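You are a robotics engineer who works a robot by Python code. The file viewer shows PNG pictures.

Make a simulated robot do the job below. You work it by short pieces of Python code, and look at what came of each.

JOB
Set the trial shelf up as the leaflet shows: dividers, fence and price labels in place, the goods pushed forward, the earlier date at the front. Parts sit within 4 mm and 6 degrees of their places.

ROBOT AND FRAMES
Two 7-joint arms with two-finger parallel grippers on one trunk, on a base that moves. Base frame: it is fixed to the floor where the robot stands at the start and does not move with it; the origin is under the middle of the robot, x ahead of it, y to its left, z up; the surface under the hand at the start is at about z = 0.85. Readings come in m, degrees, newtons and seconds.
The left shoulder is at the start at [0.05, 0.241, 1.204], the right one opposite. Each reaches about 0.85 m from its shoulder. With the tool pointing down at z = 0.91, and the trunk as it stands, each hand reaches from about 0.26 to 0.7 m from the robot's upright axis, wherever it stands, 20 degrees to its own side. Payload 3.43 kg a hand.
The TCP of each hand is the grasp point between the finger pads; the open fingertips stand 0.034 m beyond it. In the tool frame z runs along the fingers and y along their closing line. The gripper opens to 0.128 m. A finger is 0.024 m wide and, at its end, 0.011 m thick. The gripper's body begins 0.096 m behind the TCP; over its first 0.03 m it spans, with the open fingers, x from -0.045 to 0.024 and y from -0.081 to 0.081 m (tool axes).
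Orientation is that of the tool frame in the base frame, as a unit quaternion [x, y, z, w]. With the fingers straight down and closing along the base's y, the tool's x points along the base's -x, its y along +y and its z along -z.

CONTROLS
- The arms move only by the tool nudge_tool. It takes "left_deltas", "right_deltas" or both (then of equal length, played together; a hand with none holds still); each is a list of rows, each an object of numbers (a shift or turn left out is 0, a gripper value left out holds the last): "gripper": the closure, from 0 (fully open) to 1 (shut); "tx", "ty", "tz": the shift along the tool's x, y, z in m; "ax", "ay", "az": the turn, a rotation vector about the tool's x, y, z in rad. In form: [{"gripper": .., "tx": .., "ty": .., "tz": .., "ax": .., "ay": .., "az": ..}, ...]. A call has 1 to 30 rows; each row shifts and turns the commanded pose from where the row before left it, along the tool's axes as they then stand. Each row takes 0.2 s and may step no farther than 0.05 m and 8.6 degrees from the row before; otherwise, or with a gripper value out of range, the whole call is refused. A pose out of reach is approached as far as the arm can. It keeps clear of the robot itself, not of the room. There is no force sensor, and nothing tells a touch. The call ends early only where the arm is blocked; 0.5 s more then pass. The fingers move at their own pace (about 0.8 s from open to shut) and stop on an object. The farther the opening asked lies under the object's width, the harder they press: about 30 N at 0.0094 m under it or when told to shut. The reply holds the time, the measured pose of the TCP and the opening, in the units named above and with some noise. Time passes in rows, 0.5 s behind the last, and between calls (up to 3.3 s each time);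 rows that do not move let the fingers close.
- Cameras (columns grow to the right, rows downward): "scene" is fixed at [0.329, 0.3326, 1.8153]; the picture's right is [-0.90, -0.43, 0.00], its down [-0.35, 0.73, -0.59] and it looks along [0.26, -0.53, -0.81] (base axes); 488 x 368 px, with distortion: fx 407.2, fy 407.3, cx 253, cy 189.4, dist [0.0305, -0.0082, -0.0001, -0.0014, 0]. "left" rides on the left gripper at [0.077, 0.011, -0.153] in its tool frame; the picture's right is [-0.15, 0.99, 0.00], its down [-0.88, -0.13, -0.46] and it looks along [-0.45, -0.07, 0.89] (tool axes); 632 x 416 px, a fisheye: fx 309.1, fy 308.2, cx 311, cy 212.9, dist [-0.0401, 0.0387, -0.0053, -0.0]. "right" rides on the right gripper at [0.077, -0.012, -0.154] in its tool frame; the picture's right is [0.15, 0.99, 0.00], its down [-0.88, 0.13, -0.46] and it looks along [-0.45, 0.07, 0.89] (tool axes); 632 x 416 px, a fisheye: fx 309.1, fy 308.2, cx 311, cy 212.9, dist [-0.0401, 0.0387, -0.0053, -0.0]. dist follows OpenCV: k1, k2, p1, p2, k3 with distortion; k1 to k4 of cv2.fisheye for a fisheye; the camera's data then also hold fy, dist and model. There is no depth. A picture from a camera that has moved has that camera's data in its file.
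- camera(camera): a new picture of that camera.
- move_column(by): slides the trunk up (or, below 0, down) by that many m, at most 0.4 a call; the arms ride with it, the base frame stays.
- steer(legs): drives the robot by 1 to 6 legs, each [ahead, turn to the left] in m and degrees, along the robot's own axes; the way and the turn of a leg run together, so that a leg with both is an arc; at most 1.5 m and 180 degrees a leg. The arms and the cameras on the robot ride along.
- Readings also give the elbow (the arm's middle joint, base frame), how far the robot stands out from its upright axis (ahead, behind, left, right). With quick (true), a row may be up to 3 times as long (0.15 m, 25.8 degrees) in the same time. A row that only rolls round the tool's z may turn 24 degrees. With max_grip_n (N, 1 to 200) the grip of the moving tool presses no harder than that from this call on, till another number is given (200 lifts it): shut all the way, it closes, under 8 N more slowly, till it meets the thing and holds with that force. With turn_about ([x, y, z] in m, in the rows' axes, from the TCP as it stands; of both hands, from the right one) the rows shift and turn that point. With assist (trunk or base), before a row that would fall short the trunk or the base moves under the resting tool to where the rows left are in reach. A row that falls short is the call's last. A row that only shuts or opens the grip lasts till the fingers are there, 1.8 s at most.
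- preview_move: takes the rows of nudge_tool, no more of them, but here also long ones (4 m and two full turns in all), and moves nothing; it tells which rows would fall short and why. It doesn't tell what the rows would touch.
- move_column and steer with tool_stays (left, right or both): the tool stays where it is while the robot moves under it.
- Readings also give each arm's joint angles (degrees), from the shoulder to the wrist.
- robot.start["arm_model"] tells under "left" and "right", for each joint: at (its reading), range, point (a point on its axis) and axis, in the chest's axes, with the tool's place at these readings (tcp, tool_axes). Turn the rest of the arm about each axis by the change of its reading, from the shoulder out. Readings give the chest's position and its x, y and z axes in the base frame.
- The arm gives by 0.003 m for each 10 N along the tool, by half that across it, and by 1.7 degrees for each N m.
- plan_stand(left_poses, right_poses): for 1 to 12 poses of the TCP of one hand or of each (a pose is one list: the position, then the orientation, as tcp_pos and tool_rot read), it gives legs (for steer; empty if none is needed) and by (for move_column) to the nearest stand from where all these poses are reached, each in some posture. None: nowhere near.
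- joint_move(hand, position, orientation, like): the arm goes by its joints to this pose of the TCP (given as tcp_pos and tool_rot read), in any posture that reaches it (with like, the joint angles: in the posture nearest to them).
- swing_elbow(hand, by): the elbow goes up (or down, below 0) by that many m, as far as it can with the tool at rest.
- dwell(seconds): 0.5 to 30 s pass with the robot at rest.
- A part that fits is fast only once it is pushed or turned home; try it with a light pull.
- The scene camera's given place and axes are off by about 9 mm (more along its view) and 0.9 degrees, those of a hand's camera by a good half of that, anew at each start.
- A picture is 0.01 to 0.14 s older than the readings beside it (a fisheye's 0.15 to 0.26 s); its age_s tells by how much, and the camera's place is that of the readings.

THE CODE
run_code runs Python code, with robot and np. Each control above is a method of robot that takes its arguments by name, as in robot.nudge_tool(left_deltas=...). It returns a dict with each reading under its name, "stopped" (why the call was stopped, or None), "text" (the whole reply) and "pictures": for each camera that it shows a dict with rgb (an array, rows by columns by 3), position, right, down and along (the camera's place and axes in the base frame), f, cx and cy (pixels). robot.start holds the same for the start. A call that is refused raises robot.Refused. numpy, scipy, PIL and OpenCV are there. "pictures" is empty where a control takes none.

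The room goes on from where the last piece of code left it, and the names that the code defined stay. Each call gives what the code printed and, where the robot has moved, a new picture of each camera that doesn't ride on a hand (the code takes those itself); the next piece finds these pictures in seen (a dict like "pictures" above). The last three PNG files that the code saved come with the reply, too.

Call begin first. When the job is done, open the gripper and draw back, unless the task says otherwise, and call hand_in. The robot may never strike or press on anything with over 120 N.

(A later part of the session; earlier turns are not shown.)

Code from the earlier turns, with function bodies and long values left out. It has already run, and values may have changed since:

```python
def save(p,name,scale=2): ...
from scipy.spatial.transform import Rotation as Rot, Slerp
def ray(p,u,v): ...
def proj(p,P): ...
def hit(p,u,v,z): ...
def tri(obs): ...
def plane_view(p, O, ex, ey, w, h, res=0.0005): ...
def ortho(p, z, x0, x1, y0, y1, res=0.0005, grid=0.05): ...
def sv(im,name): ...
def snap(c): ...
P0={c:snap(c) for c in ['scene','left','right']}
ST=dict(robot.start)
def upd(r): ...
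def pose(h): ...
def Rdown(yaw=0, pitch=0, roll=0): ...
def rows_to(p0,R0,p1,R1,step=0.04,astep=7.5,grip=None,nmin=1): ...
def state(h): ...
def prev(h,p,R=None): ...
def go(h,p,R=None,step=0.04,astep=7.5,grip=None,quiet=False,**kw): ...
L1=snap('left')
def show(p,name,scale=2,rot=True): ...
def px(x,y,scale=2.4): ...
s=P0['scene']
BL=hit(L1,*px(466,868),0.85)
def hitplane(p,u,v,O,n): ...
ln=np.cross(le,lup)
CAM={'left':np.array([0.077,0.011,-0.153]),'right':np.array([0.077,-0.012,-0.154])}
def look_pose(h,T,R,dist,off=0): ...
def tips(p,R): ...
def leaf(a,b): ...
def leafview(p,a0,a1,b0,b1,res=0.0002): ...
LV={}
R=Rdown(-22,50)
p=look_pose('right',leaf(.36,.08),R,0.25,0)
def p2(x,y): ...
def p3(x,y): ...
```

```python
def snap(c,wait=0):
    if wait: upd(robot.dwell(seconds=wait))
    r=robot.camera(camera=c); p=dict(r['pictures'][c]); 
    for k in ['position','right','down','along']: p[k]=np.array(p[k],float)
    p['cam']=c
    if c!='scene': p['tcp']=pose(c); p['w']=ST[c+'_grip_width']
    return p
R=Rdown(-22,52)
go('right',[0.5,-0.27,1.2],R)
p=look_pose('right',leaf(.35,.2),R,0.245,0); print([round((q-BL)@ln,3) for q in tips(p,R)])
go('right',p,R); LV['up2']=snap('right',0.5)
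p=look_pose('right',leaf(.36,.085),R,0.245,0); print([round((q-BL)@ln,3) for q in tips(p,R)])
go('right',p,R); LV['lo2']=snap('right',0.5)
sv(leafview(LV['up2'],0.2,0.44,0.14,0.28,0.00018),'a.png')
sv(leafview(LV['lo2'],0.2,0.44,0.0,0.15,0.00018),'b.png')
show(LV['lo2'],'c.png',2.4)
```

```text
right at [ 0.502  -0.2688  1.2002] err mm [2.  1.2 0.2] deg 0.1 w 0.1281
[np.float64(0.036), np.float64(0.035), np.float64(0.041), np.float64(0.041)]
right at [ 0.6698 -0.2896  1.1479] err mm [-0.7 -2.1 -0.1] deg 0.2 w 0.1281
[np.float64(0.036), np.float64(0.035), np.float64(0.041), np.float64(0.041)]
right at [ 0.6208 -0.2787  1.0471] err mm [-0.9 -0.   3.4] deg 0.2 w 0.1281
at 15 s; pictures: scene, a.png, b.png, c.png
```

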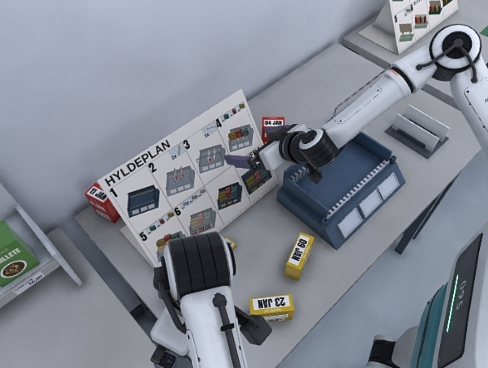

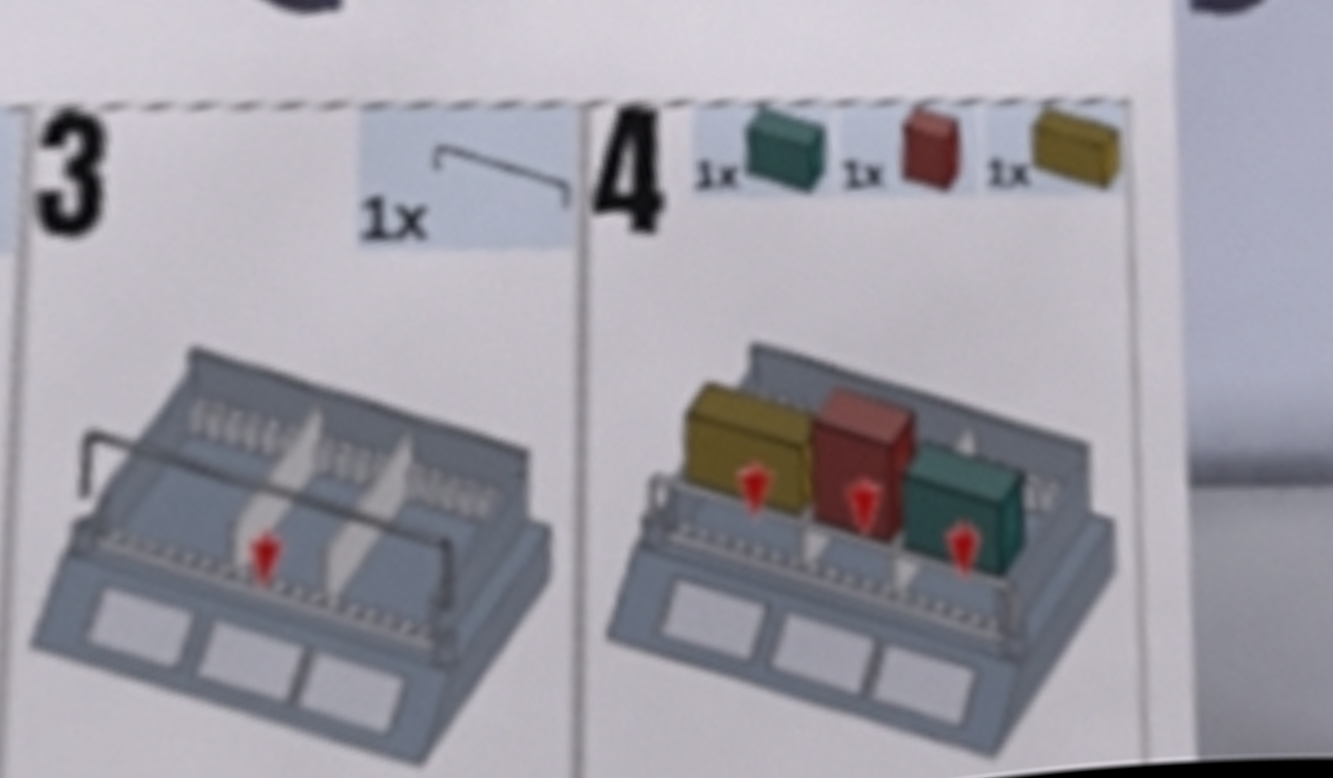

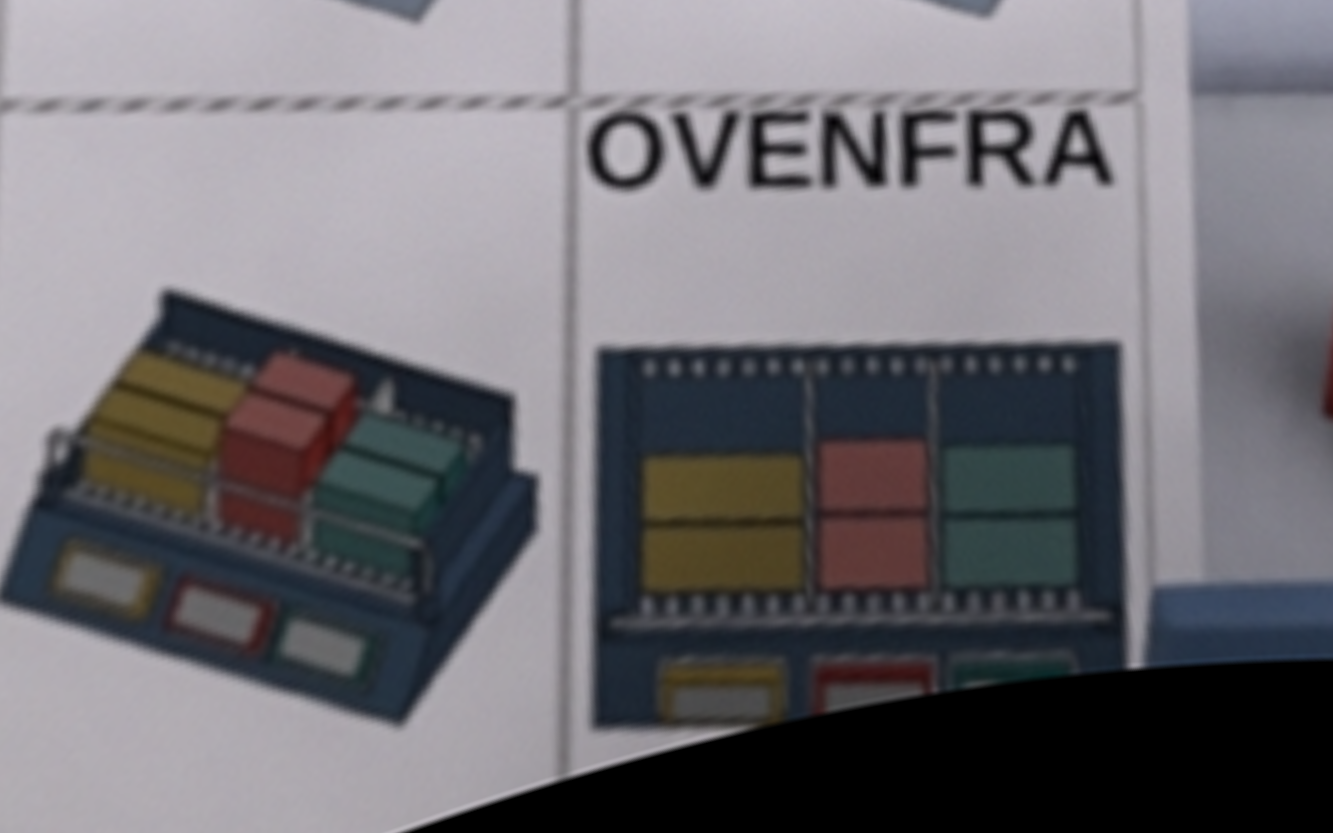

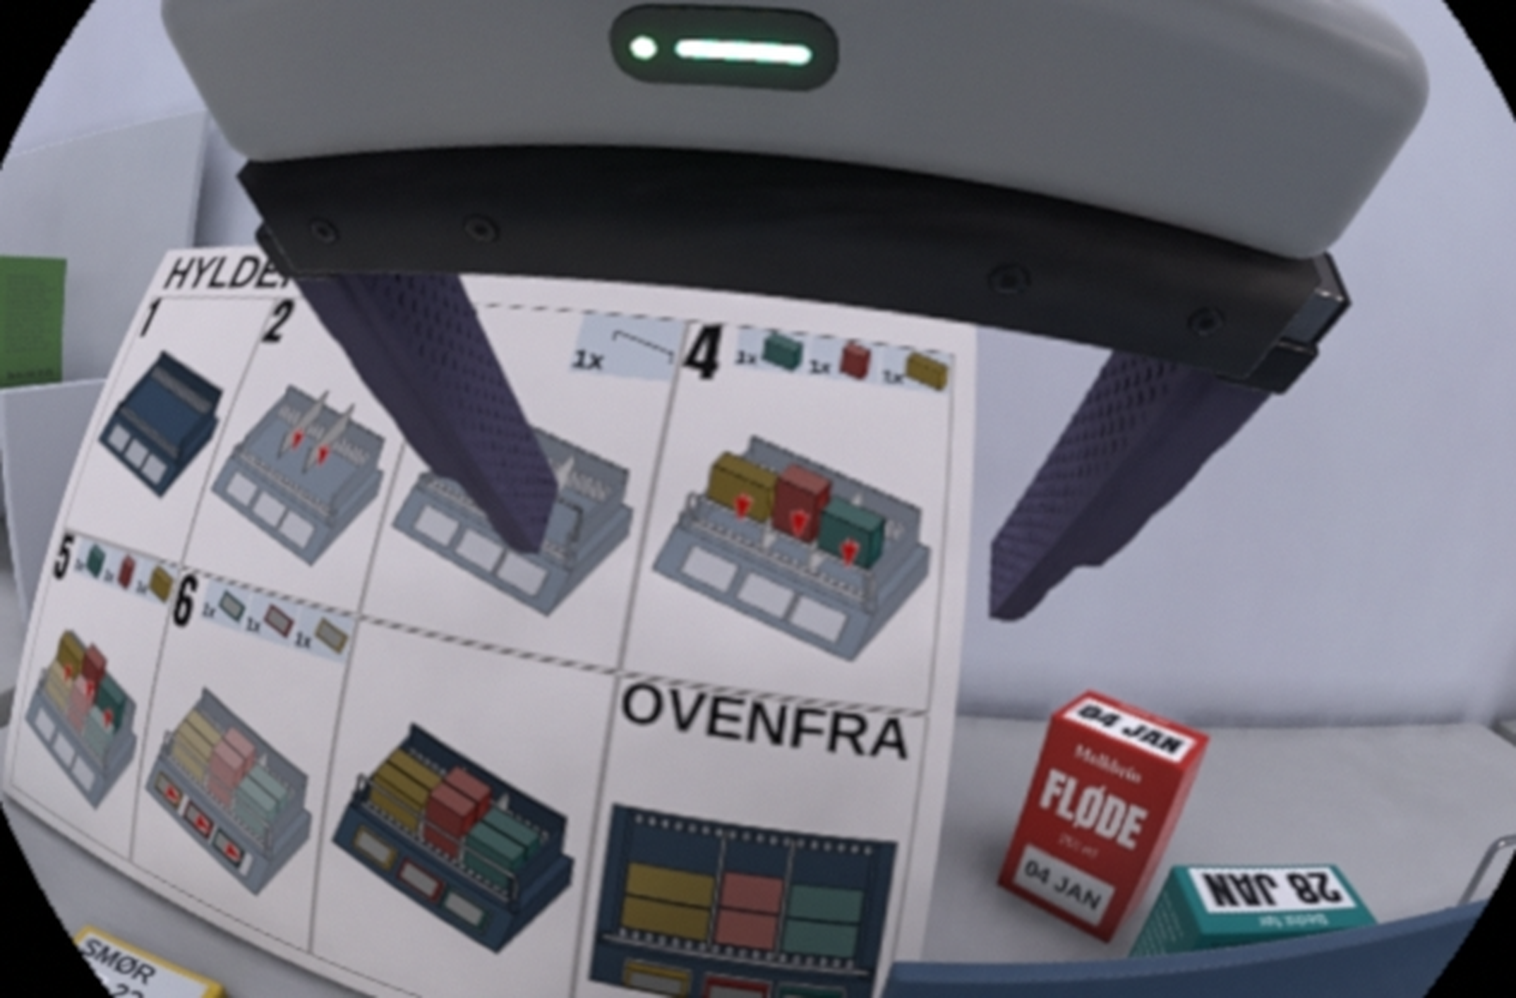

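```python
sv(leafview(LV['lo2'],0.3,0.41,0.01,0.10,0.00008),'a.png')
go('right',[0.52,-0.27,1.2],Rdown(-22,45))
go('right',[0.56,-0.52,1.17],Rdown(-20,0)); state('right')
A1=snap('right',0.5); show(A1,'b.png',2.4)
```

```text
right at [ 0.5226 -0.2685  1.1996] err mm [ 2.6  1.5 -0.4] deg 0.3 w 0.1281
right at [ 0.5547 -0.5108  1.1697] err mm [-5.3  9.2 -0.3] deg 2.0 w 0.1281
right pos [ 0.5547 -0.5108  1.1697] z [ 0.0335 -0.006  -0.9994] y [0.3465 0.938  0.006 ] w 0.1281 j [-61.0, 140.2, 65.0, 29.4, -74.2, 104.4, -172.7] elb [0.2731, -0.4254, 1.3141]
at 19 s; pictures: scene, a.png, b.png
```

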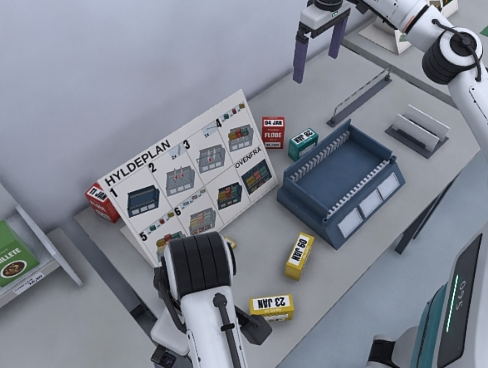

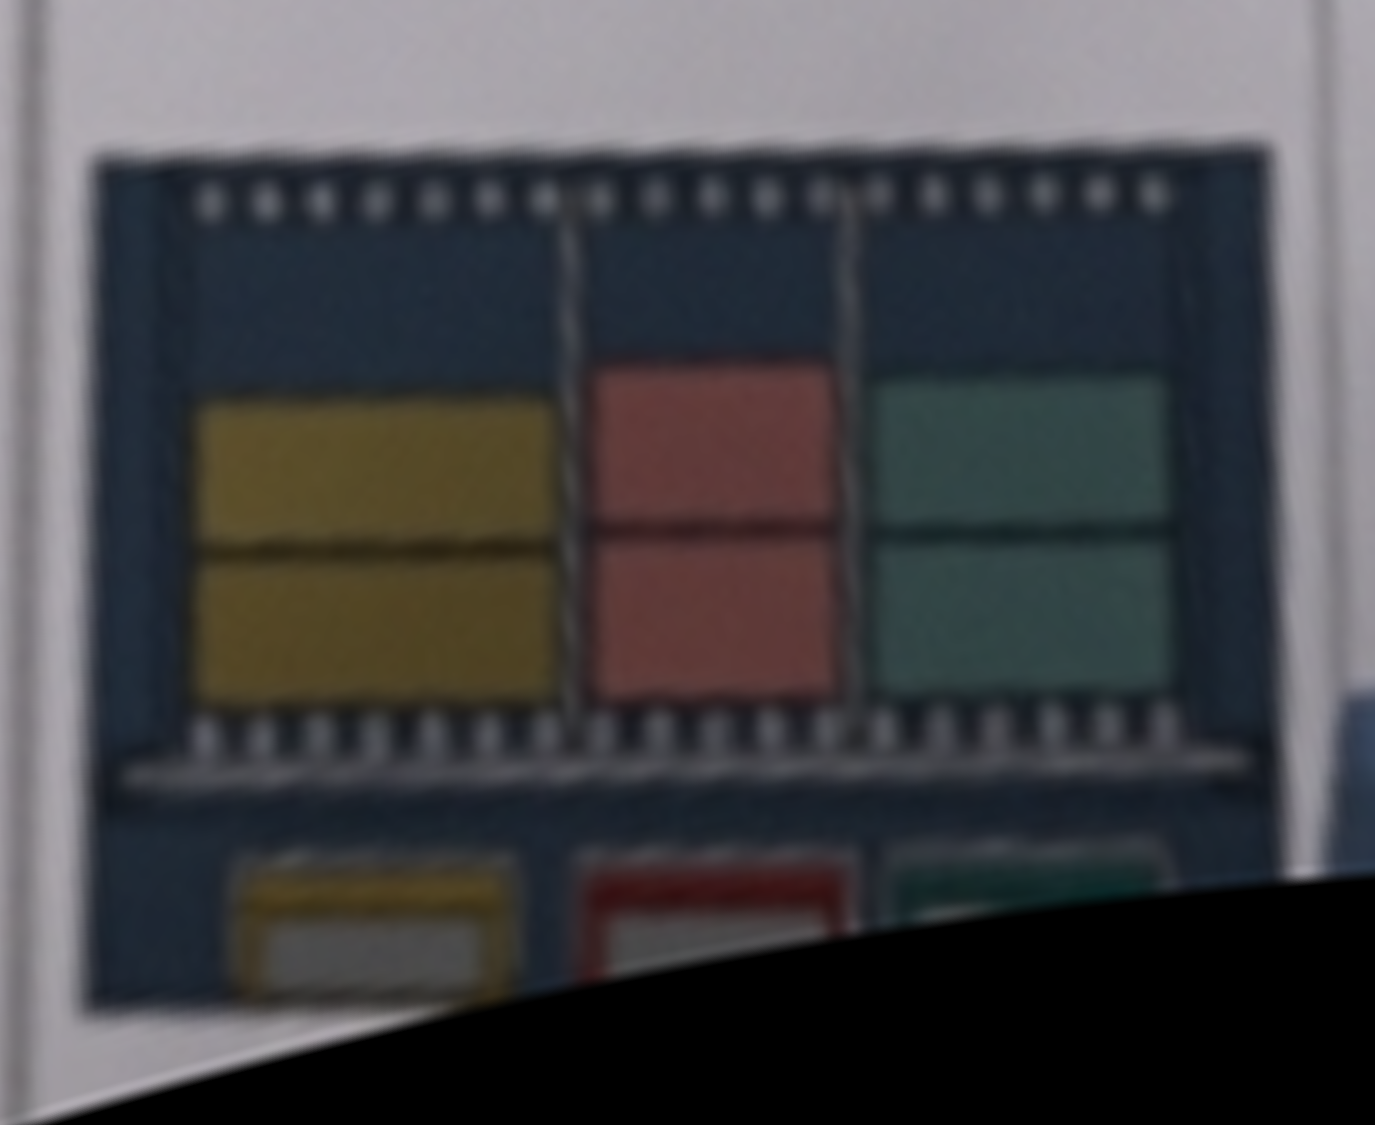

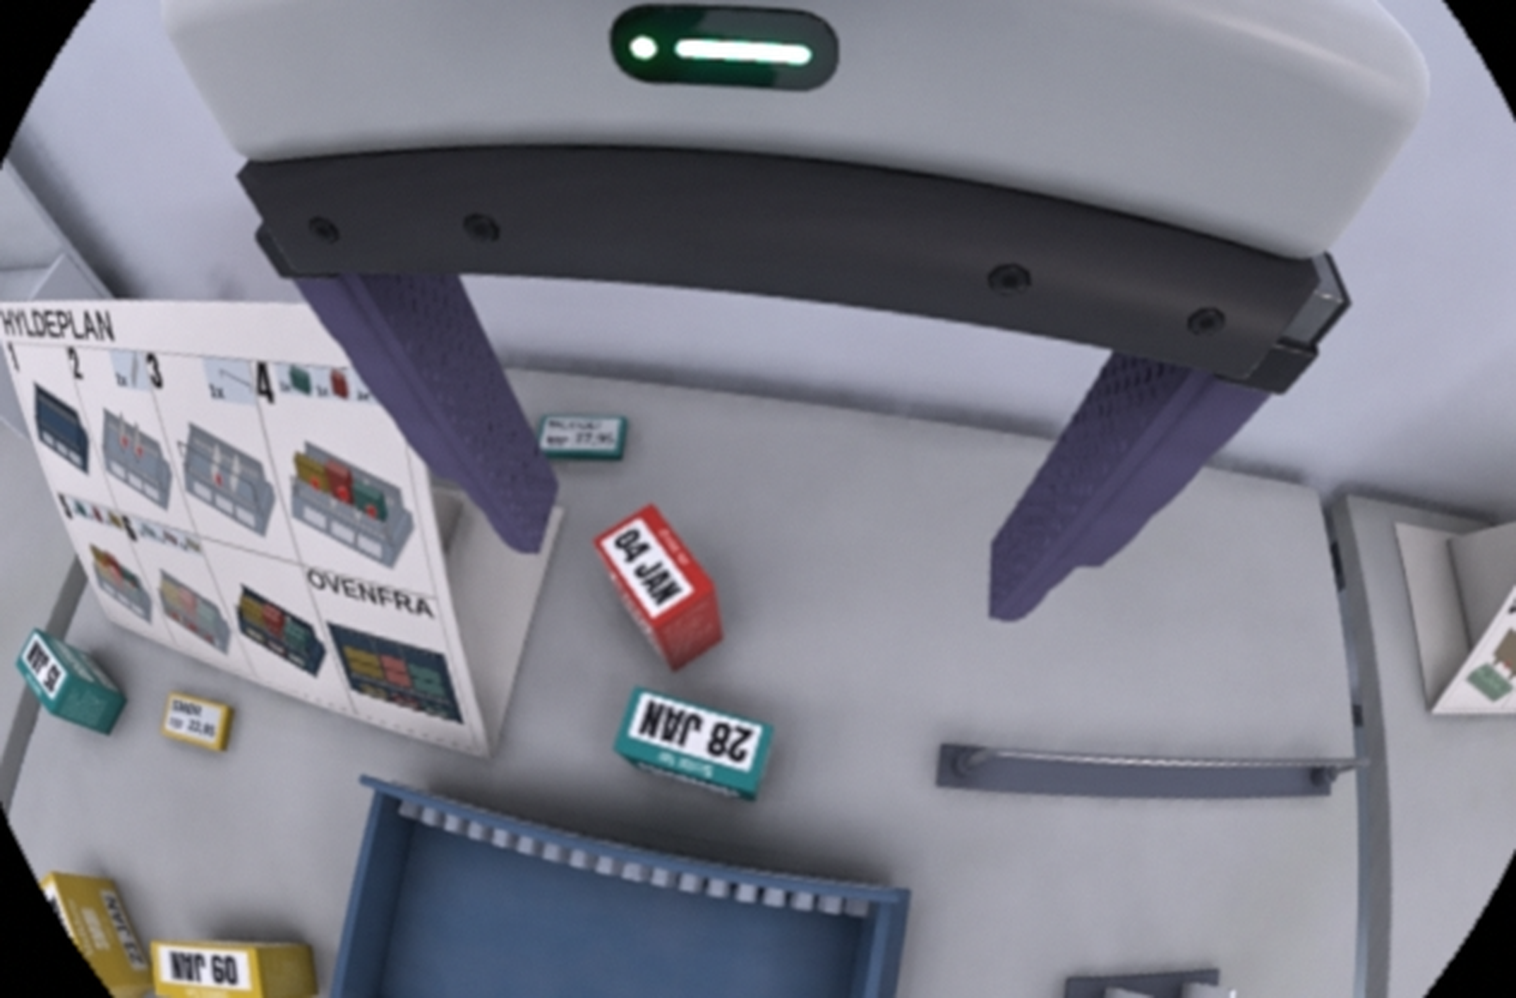

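```python
print('teal label',hit(A1,*px(582,436),0.862))
sv(ortho(A1,0.85,0.2,1.0,-0.95,0.1,0.0008),'a.png')
prev('left',[0.8,0.1,1.25],Rdown(-35,30))
prev('left',[0.82,0.15,1.2],Rdown(-45,40))
```

```text
teal label [ 0.7949 -0.4184  0.862 ]
left hand would fall short: row 5, 6, 7 (row 5: the arm is stretched; short by 0.027 m and 3.0 degrees; no clear posture reaches the last pose from here; it does with the base 0.2 m ahead and 0.0 to the left; with assist the robot looks for a place from which the rows are in reach)
left hand would fall short: row 6, 7 (row 6: the arm is stretched; short by 0.046 m and 7.0 degrees; no clear posture reaches the last pose from here; it does with the base 0.2 m ahead and 0.0 to the left; with assist the robot looks for a place from which the rows are in reach)
at 19 s; pictures: scene, a.png
```

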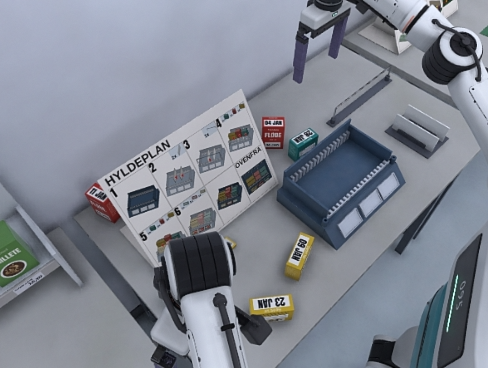

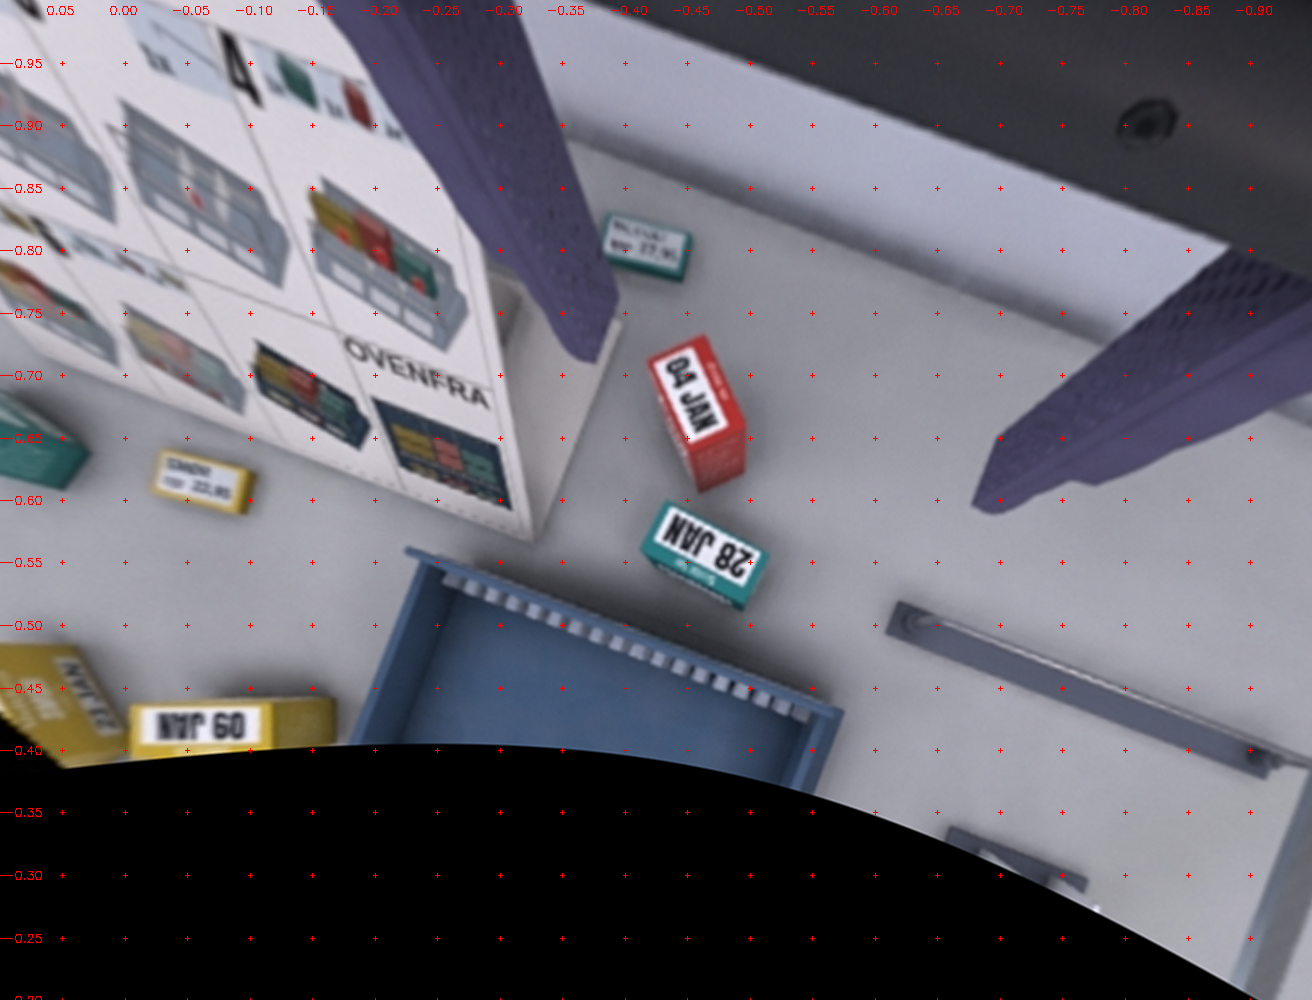

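```python
from scipy.optimize import least_squares
AM=robot.start['arm_model']
def fk(h,q):
    m=AM[h]; R=np.eye(3); t=np.zeros(3); pts=[]
    for i in range(7):
        a=np.array(m['axis'][i]); a=a/np.linalg.norm(a); c=np.array(m['point'][i])
        pts.append(R@c+t)
        Ri=Rot.from_rotvec(a*np.radians(q[i]-m['at'][i])).as_matrix()
        t=t+R@(c-Ri@c); R=R@Ri
    return R@np.array(m['tcp'])+t, R@np.array(m['tool_axes']).T, np.array(pts)
def chest(): return np.array(ST['chest position']),np.array(ST['chest axes']).T
def fkw(h,q,ch=None):
    c,A=ch or chest(); p,R,pts=fk(h,q); return c+A@p,Rot.from_matrix(A@R),c+pts@A.T
def ik(h,p,R,q0,ch=None,w=0.0003,center=0.0):
    rg=np.array(AM[h]['range']); q0=np.clip(np.array(q0,float),rg[:,0]+3.1,rg[:,1]-3.1)
    def f(q):
        pp,RR,_=fkw(h,q,ch)
        return np.r_[(pp-p)*100,(RR*R.inv()).as_rotvec()*30,w*(q-q0),center*((q-rg.mean(1))/(rg[:,1]-rg[:,0])*2)**3]
    r=least_squares(f,q0,bounds=(rg[:,0]+3,rg[:,1]-3),max_nfev=60)
    return r.x,np.linalg.norm(r.fun[:6])
def margin(h,q):
    rg=np.array(AM[h]['range']); return np.minimum(q-rg[:,0],rg[:,1]-q).min()
for h in['left','right']: print(fkw(h,ST[h+'_joint angles'])[0],pose(h)[0])
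rng=np.random.default_rng(0)
def sols(h,p,R,n=20,ch=None):
    rg=np.array(AM[h]['range']); out=[]
    for i in range(n):
        q,e=ik(h,np.array(p),R,rng.uniform(rg[:,0],rg[:,1]),ch,w=0,center=0.1)
        if e<0.3 and not any(np.abs(q-o).max()<10 for o in out): out.append(q)
    for q in out: print(np.round(q),'margin %.0f'%margin(h,q),'elbow',fkw(h,q,ch)[2][3])
    return out
_=sols('right',[0.42,-0.39,1.05],Rdown(-20,0))
print({k:v for k,v in ST.items() if k not in('arm_model',)})
```

```text
[0.4992 0.2018 1.1999] [0.4992 0.2013 1.201 ]
[ 0.5553 -0.5106  1.1696] [ 0.5551 -0.5109  1.1698]
[ 133.  -20.  127.  104. -128.  -66.  -42.] margin 3 elbow [ 0.2755 -0.1503  1.3955]
[ -29.  121.   27.  104.  -65.   78. -134.] margin 26 elbow [ 0.1464 -0.503   1.3385]
[ 113.   72. -102.  104.   99.  -98.   52.] margin 17 elbow [ 0.1573 -0.5298  1.243 ]
[-31. 119.  30. 104. 113. -80.  47.] margin 28 elbow [ 0.1467 -0.5073  1.3299]
[135. -18. 130. 104.  49.  64. 140.] margin 5 elbow [ 0.2694 -0.1593  1.4061]
{'stopped': None, 'text': 'time_s: 0.0\nleft_tcp_pos: [0.3725, -0.0068, 1.1524]\nleft_tool_rot: [-0.001, 1.0, 0.0, 0.0]\nleft_grip_width: 0.1281\nleft_joint angles: [121.7, 12.1, -92.2, 93.6, 121.2, -92.6, 81.6]\nleft_elbow: [0.3142, 0.2863, 1.3646]\nright_tcp_pos: [0.3028, -0.3199, 1.2434]\nright_tool_rot: [0.0, 1.0, -0.001, 0.0]\nright_grip_width: 0.1281\nright_joint angles: [1.3, 127.1, 32.9, 110.1, -42.2, 102.6, -143.4]\nright_elbow: [0.0612, -0.4837, 1.4027]\ntrunk travel left (down, up): [-0.375, 0.026]\nrobot x, y, heading: [-0.0006, -0.0015, 0.1]\nstands out: [0.418, 0.28, 0.338, 0.556]\nchest position: [0.0003, 0.0006, 1.2042]\nchest axes: [[1.0, 0.0, 0.0], [0.0, 1.0, 0.0], [0.0, 0.0, 1.0]]', 'time_s': 18.5, 'left_tcp_pos': [0.4992, 0.2013, 1.201], 'left_tool_rot':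 [0.001, 0.997, -0.002, 0.083], 'left_grip_width': 0.1281, 'left_joint angles': [127.9, 37.0, -102.7, 86.5, 112.2, -96.0, 48.2], 'left_elbow': [0.2577, 0.4124, 1.3574], 'right_tcp_pos': [0.5551, -0.5109, 1.1698], 'right_tool_rot': [0.176, 0.984, -0.001, 0.017], 'right_grip_width': 0.1281, 'right_joint angles': [-60.9, 140.1, 64.9, 29.7, -74.3, 104.2, -172.5], 'right_elbow': [0.2719, -0.4248, 1.3163], 'trunk travel left (down, up)': [-0.375, 0.026], 'robot x, y, heading': [-0.0006, -0.0015, 0.1], 'stands out': [0.6, 0.28, 0.481, 0.591], 'chest position': [0.0, -0.0, 1.2022], 'chest axes': [[1.0, 0.0, 0.0001], [0.0, 1.0, 0.0], [-0.0001, 0.0, 1.0]], 'pictures': {'scene': {'position': array([0.329 , 0.3326, 1.8153]), 'right': array([-0.9009, -0.4341,  0.    ]), 'down': array([-0.351 ,  0.7283, -0.5886]), 'along': array([ 0.2555, -0.5303, -0.8084]), 'f': 407.2, 'cx': 253.0, 'cy': 189.4, 'fy': 407.3, 'dist': array([ 0.0305, -0.0082, -0.0001, -0.0014,  0.    ]), 'model': 'radial', 'age_s': 0.123, 'rgb': array([[[172, 178, 200],
        [172, 178, 200],
        [173, 179, 202],
        ...,
        [180, 186, 199],
        [179, 187, 200],
        [183, 192, 205]],

       [[172, 177, 199],
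        [172, 178, 200],
        [171, 177, 200],
        ...,
        [177, 183, 196],
        [176, 183, 196],
        [179, 188, 200]],

       [[172, 177, 200],
        [172, 178, 200],
        [172, 178, 200],
        ...,
        [161, 166, 178],
        [180, 187, 200],
        [181, 188, 200]],

       ...,

       [[146, 150, 158],
        [146, 149, 157],
        [147, 150, 159],
        ...,
        [186, 193, 209],
        [185, 193, 208],
        [188, 196, 211]],

       [[147, 151, 159],
        [147, 150, 159],
        [146, 149, 158],
        ...,
        [185, 193, 209],
        [186, 194, 209],
        [187, 195, 210]],

       [[145, 150, 159],
        [146, 150, 159],
        [148, 152, 161],
        ...,
        [187, 194, 210],
        [186, 194, 210],
        [188, 195, 211]]], shape=(368, 488, 3), dtype=uint8)}, 'right': {'position': array([ 0.2254, -0.3321,  1.3977]), 'right': array([-0.1464,  0.9892, -0.0002]), 'down': array([0.8808, 0.1304, 0.4552]), 'along': array([ 0.4503,  0.0665, -0.8904]), 'f': 309.1, 'cx': 311.0, 'cy': 212.9, 'fy': 308.2, 'dist': array([-0.0401,  0.0387, -0.0053, -0.    ]), 'model': 'fisheye', 'age_s': 0.232, 'rgb': array([[[0, 1, 2],
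        [0, 0, 1],
        [0, 0, 0],
        ...,
        [0, 0, 0],
        [0, 0, 0],
        [0, 0, 0]],

       [[0, 0, 1],
        [0, 0, 1],
        [1, 0, 1],
        ...,
        [0, 0, 0],
        [0, 0, 0],
        [0, 0, 0]],

       [[0, 0, 0],
        [0, 0, 0],
        [1, 0, 2],
        ...,
        [0, 1, 1],
        [0, 0, 0],
        [0, 0, 0]],

       ...,

       [[0, 0, 0],
        [0, 0, 0],
        [1, 1, 0],
        ...,
        [0, 1, 1],
        [0, 0, 0],
        [2, 2, 1]],

       [[0, 0, 0],
        [2, 1, 1],
        [0, 0, 0],
        ...,
        [0, 0, 0],
        [0, 1, 0],
        [1, 1, 1]],

       [[0, 0, 0],
        [0, 0, 0],
        [1, 0, 0],
        ...,
        [1, 1, 1],
        [0, 1, 1],
        [0, 1, 2]]], shape=(416, 632, 3), dtype=uint8)}, 'left': {'position': array([0.2959, 0.0054, 1.3049]), 'right': array([ 0.148 ,  0.989 , -0.0004]), 'down': array([ 0.8808, -0.1315,  0.4548]), 'along': array([ 0.4497, -0.0676, -0.8906]), 'f': 309.1, 'cx': 311.0, 'cy': 212.9, 'fy': 308.2, 'dist': array([-0.0401,  0.0387, -0.0053, -0.    ]), 'model': 'fisheye', 'age_s': 0.209, 'rgb': array([[[0, 0, 2],
        [0, 0, 0],
        [0, 0, 0],
        ...,
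        [0, 1, 0],
        [1, 2, 2],
        [0, 0, 1]],

       [[0, 0, 0],
        [0, 0, 0],
        [1, 0, 1],
        ...,
        [0, 0, 0],
        [0, 1, 0],
        [0, 0, 1]],

       [[0, 0, 0],
        [0, 0, 0],
        [0, 0, 0],
        ...,
        [0, 0, 0],
        [0, 0, 0],
        [0, 1, 0]],

       ...,

       [[0, 1, 0],
        [1, 2, 1],
        [0, 0, 0],
        ...,
        [0, 0, 0],
        [0, 0, 0],
        [1, 0, 0]],

       [[0, 1, 1],
        [0, 0, 0],
        [0, 0, 0],
        ...,
        [0, 0, 0],
        [0, 0, 0],
        [0, 0, 0]],

       [[0, 0, 1],
        [0, 0, 1],
        [0, 0, 0],
        ...,
        [0, 1, 0],
        [0, 1, 0],
        [0, 1, 0]]], shape=(416, 632, 3), dtype=uint8)}}, "left joints allow a turn about the tool's z of": [220.0, -140.0], "right joints allow a turn about the tool's z of": [340.0, 0.0], 'right hand out of reach, approached as far as the arm can': 'row 7 (row 7: joint 7 at its end (1 is at the shoulder); short by 0.011 m and 2.0 degrees)'}
at 19 s; pictures: none, as the robot has not moved
```

```python
ST.pop('pictures',None); ST.pop('text',None)
def jmove(h,p,R,like=None):
    kw=dict(hand=h,position=[float(x) for x in p],orientation=[float(x) for x in R.as_quat()])
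    if like is not None: kw['like']=[float(x) for x in like]
    r=upd(robot.joint_move(**kw)); 
    if r['stopped']: print(r['text'])
    state(h); return r
go('right',[0.38,-0.45,1.25],Rdown(-10,10)); state('right')
o=sols('right',[0.38,-0.45,1.25],Rdown(-20,10))
```

```text
right at [ 0.3819 -0.4492  1.2501] err mm [1.9 0.8 0.1] deg 0.4 w 0.1281
right pos [ 0.3819 -0.4492  1.2501] z [ 0.173  -0.0337 -0.9843] y [ 0.1801  0.9836 -0.002 ] w 0.1281 j [-16.5, 111.5, 51.6, 93.1, -70.1, 111.6, -149.4] elb [0.1007, -0.524, 1.3227]
[ 134.  -20.   90.   93. -124.  -96.  -56.] margin 3 elbow [ 0.2635 -0.1548  1.4102]
[   0.  122.   24.   93.  120. -100.   35.] margin 15 elbow [ 0.0673 -0.4989  1.3764]
[143. -19. 101.  93.  48.  89. 129.] margin 4 elbow [ 0.2343 -0.1587  1.438 ]
[ 163.   67. -129.   93.  -71.  112. -140.] margin 3 elbow [ 0.099  -0.5222  1.327 ]
[133. -20.  89.  93.  57.  97. 123.] margin 3 elbow [ 0.2684 -0.1549  1.405 ]
[ 163.   67. -129.   93.  109. -112.   40.] margin 3 elbow [ 0.0991 -0.5223  1.327 ]
at 20 s; pictures: scene
```

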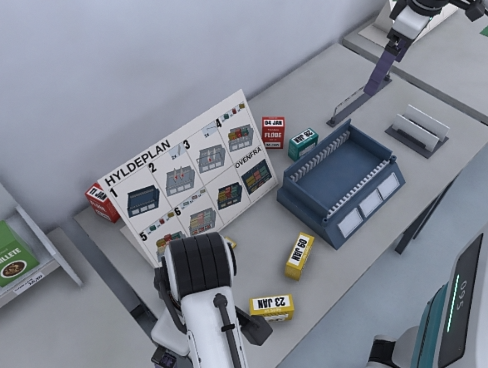

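```python
for p in [[0.42,-0.39,0.95],[0.25,-0.68,0.92],[0.45,-0.76,0.92]]:
    print(p); _=sols('right',p,Rdown(-20,0),14)
```

```text
[0.42, -0.39, 0.95]
[123. -16. 134. 106.  62.  54. 132.] margin 7 elbow [ 0.3092 -0.1681  1.3558]
[  88.   74.  -90.  106.  -91.   88. -128.] margin 27 elbow [ 0.1561 -0.5334  1.1987]
[-42. 121.  23. 106. 108. -63.  49.] margin 24 elbow [ 0.1735 -0.5032  1.3157]
[ 85.  74. -88. 106.  88. -88.  52.] margin 27 elbow [ 0.1559 -0.5334  1.1952]
[  52.   69.  -47.  106.   79. -100.   51.] margin 15 elbow [ 0.1563 -0.5256  1.1362]
[0.25, -0.68, 0.92]
[ 57. 106. -77.  83. 101. -72.  -4.] margin 41 elbow [-0.0043 -0.5453  1.2427]
[101.  27. 105.  83.  78.  72.  93.] margin 42 elbow [ 0.3127 -0.4003  1.2465]
[164.  56. 131.  83. 154. -45. -28.] margin 6 elbow [ 0.1059 -0.5068  1.3549]
[ 110.   30.  111.   83. -113.  -63.  -84.] margin 36 elbow [ 0.2958 -0.4121  1.2844]
[ -37.   66.   53.   83.   69. -100.   -6.] margin 15 elbow [-0.0074 -0.5322  1.1084]
[-17. 125. -49.  83. -25.  45. 151.] margin 21 elbow [ 0.1092 -0.5054  1.3561]
[ 46. 107. -70.  83. 106. -69.  -5.] margin 40 elbow [ 0.0023 -0.5439  1.2583]
[ 76.  24.  89.  83. -76. -95. -86.] margin 20 elbow [ 0.3151 -0.3872  1.1354]
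[139.  43. 125.  83.  20.  44. 121.] margin 22 elbow [ 0.1995 -0.4643  1.3592]
[0.45, -0.76, 0.92]
at 20 s; pictures: none, as the robot has not moved
```

```python
try:
    jmove('right',[0.36,-0.45,1.18],Rdown(-20,5),like=[125,62,-105,100,100,-100,50])
except robot.Refused as e: print(e)
```

```text
right pos [ 0.3604 -0.4502  1.1802] z [ 0.0795 -0.0322 -0.9963] y [ 0.3412  0.94   -0.0032] w 0.1281 j [145.8, 78.9, -112.7, 102.9, 104.1, -115.5, 44.6] elb [0.0994, -0.543, 1.2675]
at 30 s; pictures: scene
```

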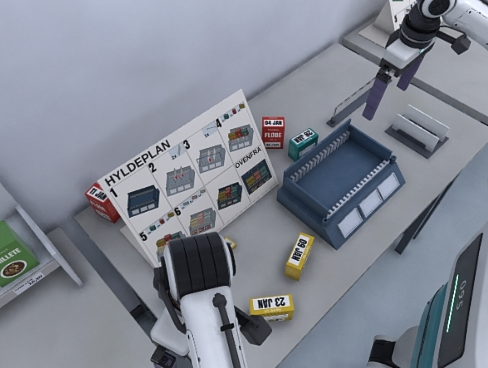

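```python
TH=-20.9
ea=np.array([np.cos(np.radians(TH)),np.sin(np.radians(TH)),0]); el=np.array([-ea[1],ea[0],0]); ez=np.array([0,0,1.])
def W(a,l,z): return a*ea+l*el+z*ez
def T(P): P=np.asarray(P); return np.stack([P@ea,P@el,P[...,2]],-1)
def RT(yaw=0,pitch=0,roll=0): return Rdown(TH+yaw,pitch,roll)
CAL=[]
def okprev(h,p,R):
    p0,R0=pose(h); rows=rows_to(p0,R0,p,R,0.05,8.5)
    if len(rows)>30: rows=rows_to(p0,R0,p,R,0.1,16)
    t=robot.preview_move(**{h+'_deltas':rows})['text']
    if 'every row is in reach' in t: return True
    print(t); return False
for a,l,z,yw,pt in [(0.55,-0.22,1.08,0,0),(0.55,-0.45,1.06,0,0),(0.58,-0.36,1.08,45,10),(0.66,-0.33,1.1,60,25),(0.68,-0.30,1.1,80,35)]:
    if okprev('right',W(a,l,z),RT(yw,pt)):
        go('right',W(a,l,z),RT(yw,pt)); CAL.append(snap('right',0.5)); print(len(CAL)-1,ST['right_joint angles'])
show(CAL[0],'a.png',2.4); show(CAL[1],'b.png',2.4); show(CAL[-1],'c.png',2.4)
```

```text
right at [ 0.435  -0.4003  1.0819] err mm [-0.3  1.4  1.9] deg 0.1 w 0.1281
0 [130.6, 67.2, -120.5, 97.7, 105.6, -95.2, 48.0]
right at [ 0.3511 -0.6185  1.0574] err mm [-2.2 -1.9 -2.6] deg 0.3 w 0.1281
1 [131.0, 89.7, -114.4, 80.6, 87.4, -106.3, 11.4]
right at [ 0.4141 -0.5414  1.0789] err mm [ 0.7  1.8 -1.1] deg 0.4 w 0.1281
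2 [127.1, 85.1, -110.4, 87.4, 95.9, -97.6, -21.0]
right at [ 0.4979 -0.5443  1.0997] err mm [-1.  -0.6 -0.3] deg 0.2 w 0.1281
3 [125.6, 74.5, -115.4, 65.7, 113.5, -85.3, -48.3]
right at [ 0.5281 -0.524   1.1025] err mm [-0.1 -1.2  2.5] deg 0.3 w 0.1281
4 [113.5, 65.1, -109.9, 45.5, 130.4, -90.8, -77.5]
at 39 s; pictures: scene, a.png, b.png, c.png
```

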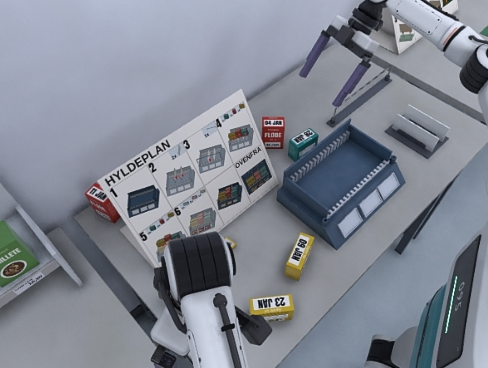

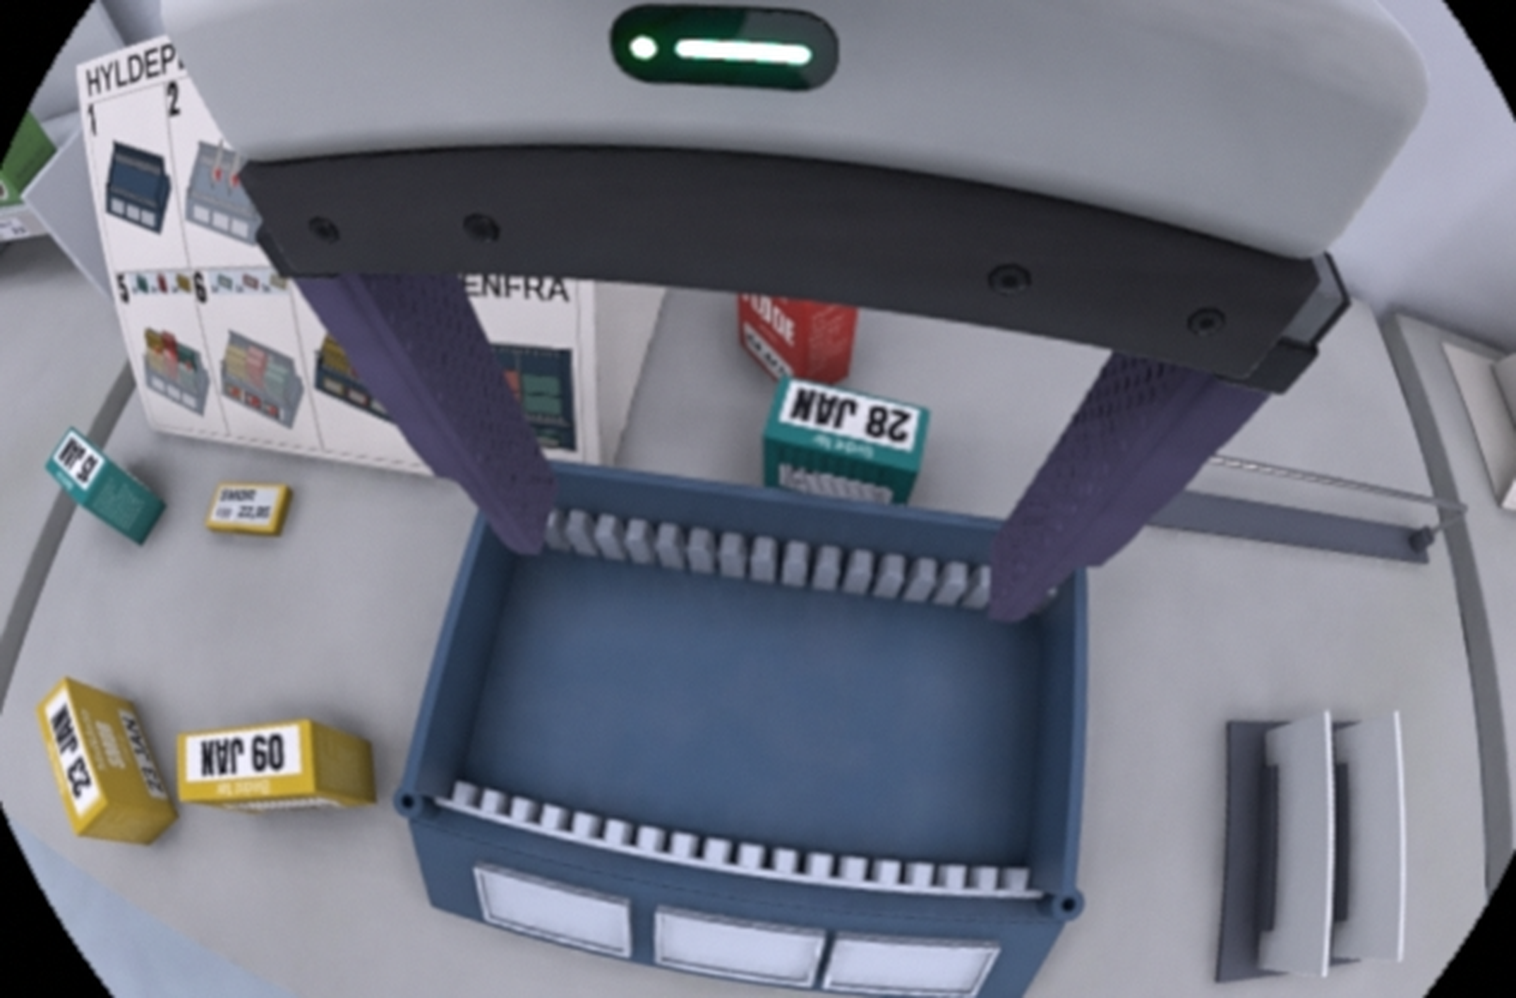

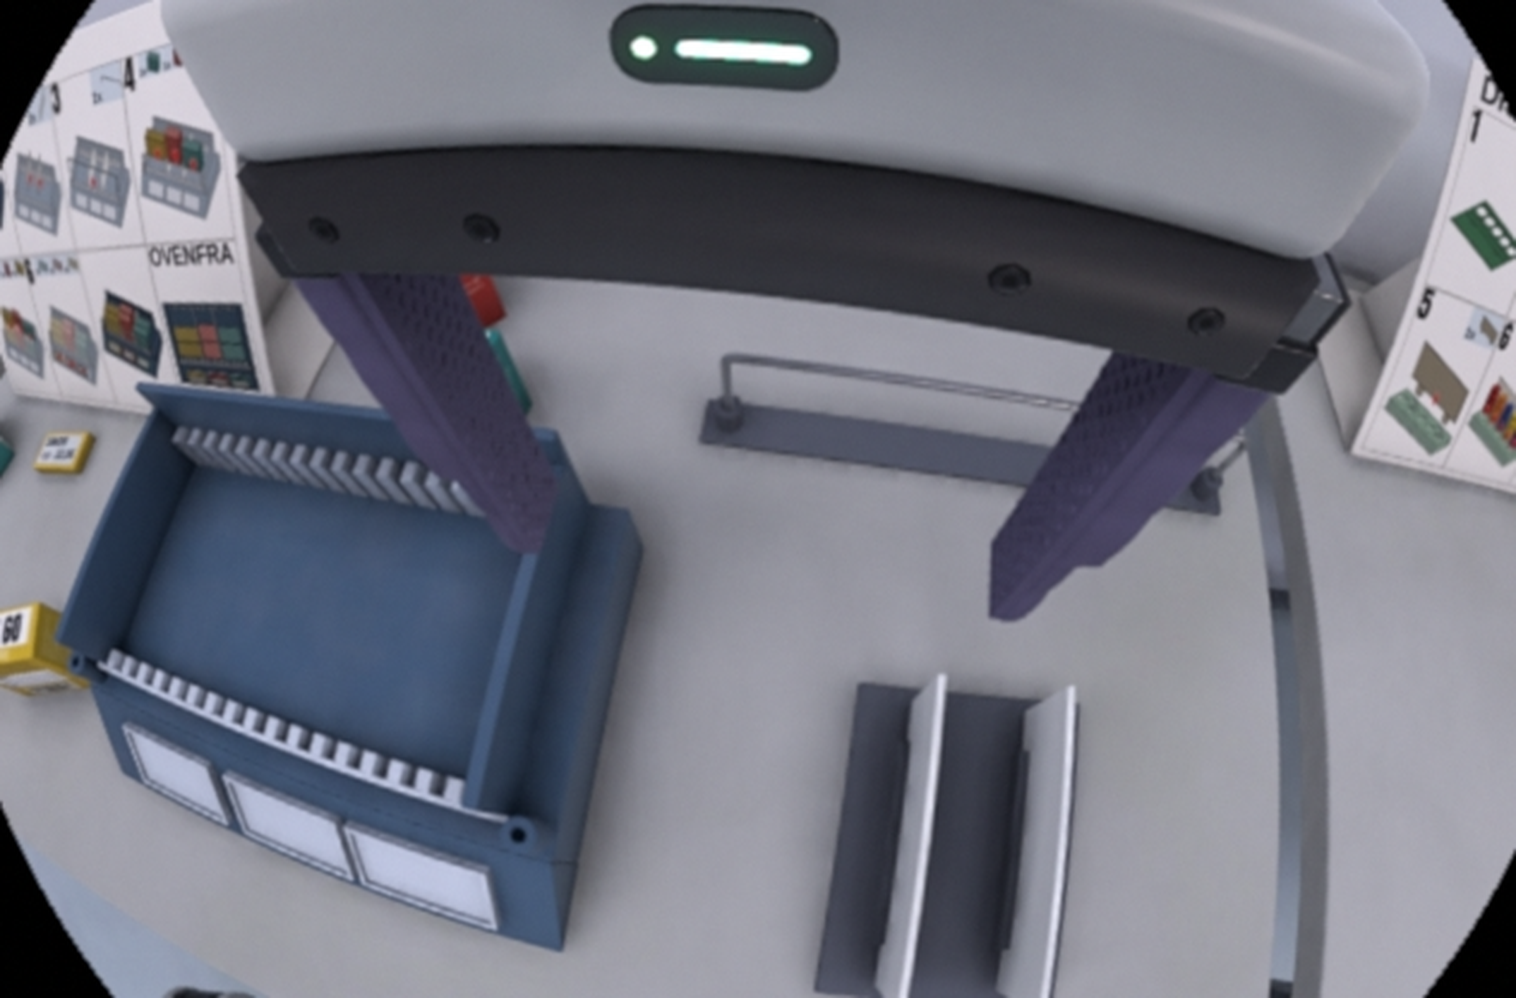

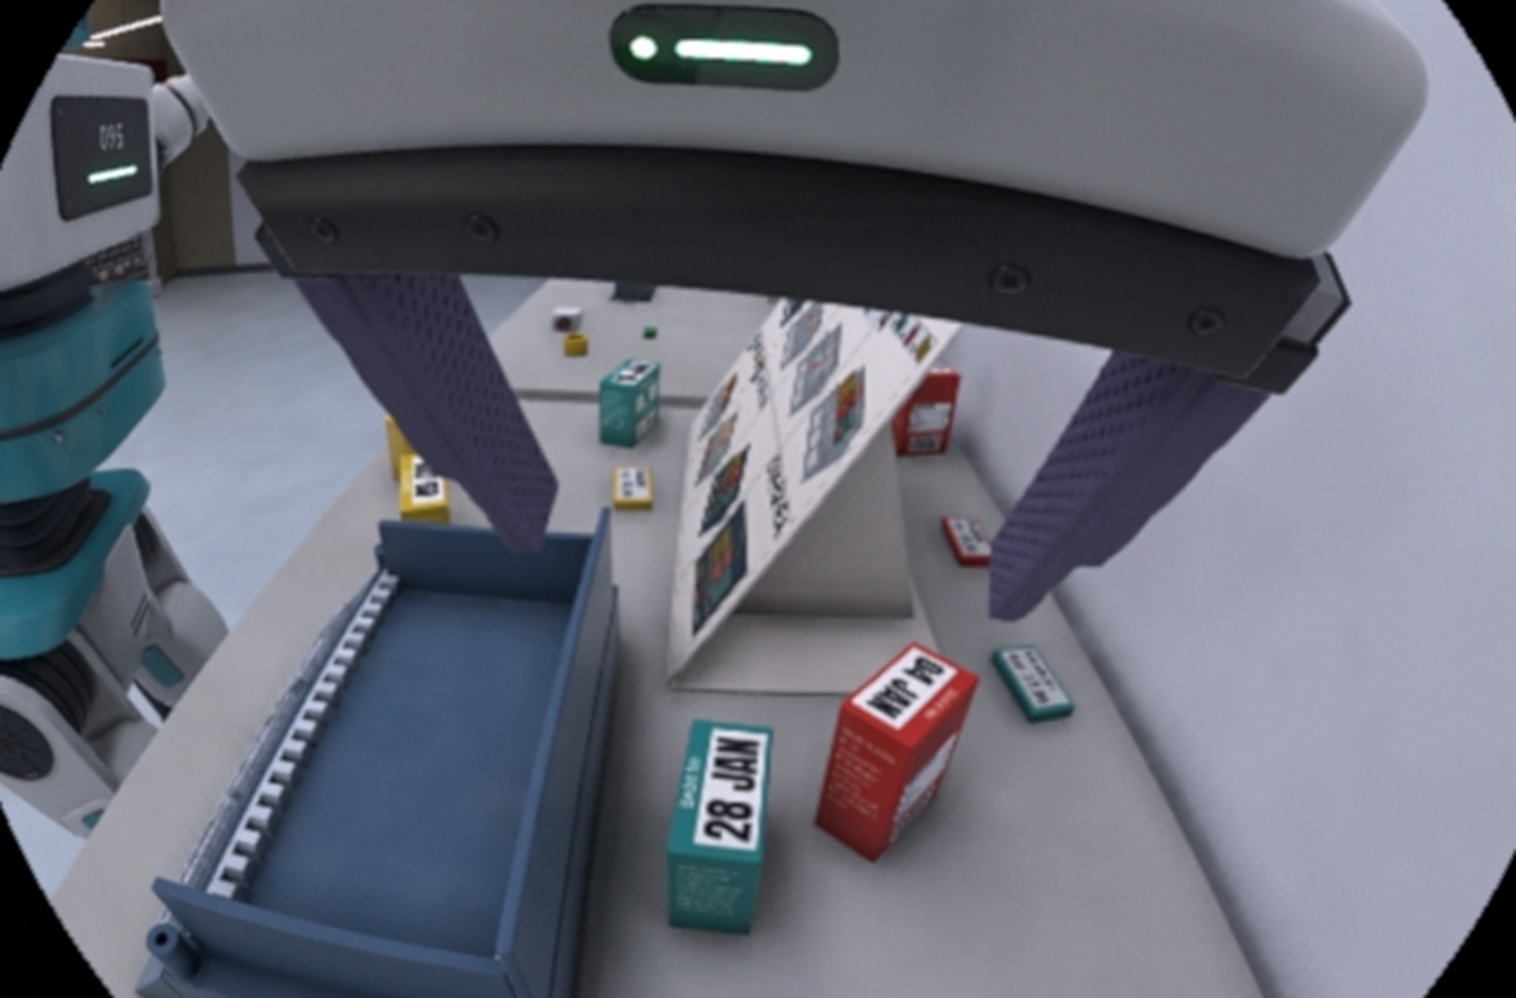

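```python
C=CAL[-1]
for n,xy,z in [('red label',(968,540),.862),('teal label',(1032,682),.862),('red17 foot',(920,455),.85),('leaf foot rear',(912,617),.853),('leaf foot front',(670,686),.85),('wall',(1100,660),.85)]:
    print(n,T(hit(C,*px(*xy),z)))
for a,l,z,yw,pt in [(0.56,-0.30,1.08,90,10),(0.5,-0.2,1.1,0,20),(0.5,-0.14,1.06,-45,5),(0.52,-0.2,1.06,-90,0),(0.45,-0.22,1.03,0,0),(0.45,-0.3,1.03,0,25)]:
    if okprev('right',W(a,l,z),RT(yw,pt)):
        go('right',W(a,l,z),RT(yw,pt)); CAL.append(snap('right',0.5)); print(len(CAL)-1,ST['right_joint angles'])
show(CAL[5],'a.png',2.4); show(CAL[-2],'b.png',2.4); show(CAL[-1],'c.png',2.4)
```

```text
red label [0.8933 0.0723 0.862 ]
teal label [ 0.889  -0.1113  0.862 ]
red17 foot [0.8976 0.2683 0.85  ]
leaf foot rear [ 0.8217 -0.0267  0.853 ]
leaf foot front [ 0.6467 -0.1041  0.85  ]
wall [ 0.9642 -0.0778  0.85  ]
right at [ 0.4159 -0.4785  1.0812] err mm [-0.2  1.5  1.2] deg 0.7 w 0.1281
5 [129.8, 79.4, -115.2, 89.4, 105.3, -99.0, -58.0]
right at [ 0.3948 -0.3657  1.0993] err mm [-1.  -0.5 -0.7] deg 0.4 w 0.1281
6 [132.1, 79.2, -110.8, 126.5, 90.3, -94.3, 66.0]
right at [ 0.4185 -0.3086  1.059 ] err mm [ 1.3  0.6 -1. ] deg 0.5 w 0.1281
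7 [125.2, 59.7, -116.1, 112.1, 102.9, -90.7, 114.3]
right at [ 0.4138 -0.3743  1.0605] err mm [-0.6 -2.   0.5] deg 0.0 w 0.1281
8 [127.3, 69.6, -118.0, 106.3, 103.9, -93.5, 144.8]
right at [ 0.3426 -0.3636  1.0284] err mm [ 0.7  2.5 -1.6] deg 0.2 w 0.1281
9 [126.5, 82.0, -116.4, 123.6, 99.5, -95.3, 61.7]
right at [ 0.3129 -0.4428  1.032 ] err mm [-0.5 -2.   2. ] deg 0.2 w 0.1281
10 [131.5, 113.5, -111.7, 141.1, 74.0, -96.6, 47.4]
at 54 s; pictures: scene, a.png, b.png, c.png
```

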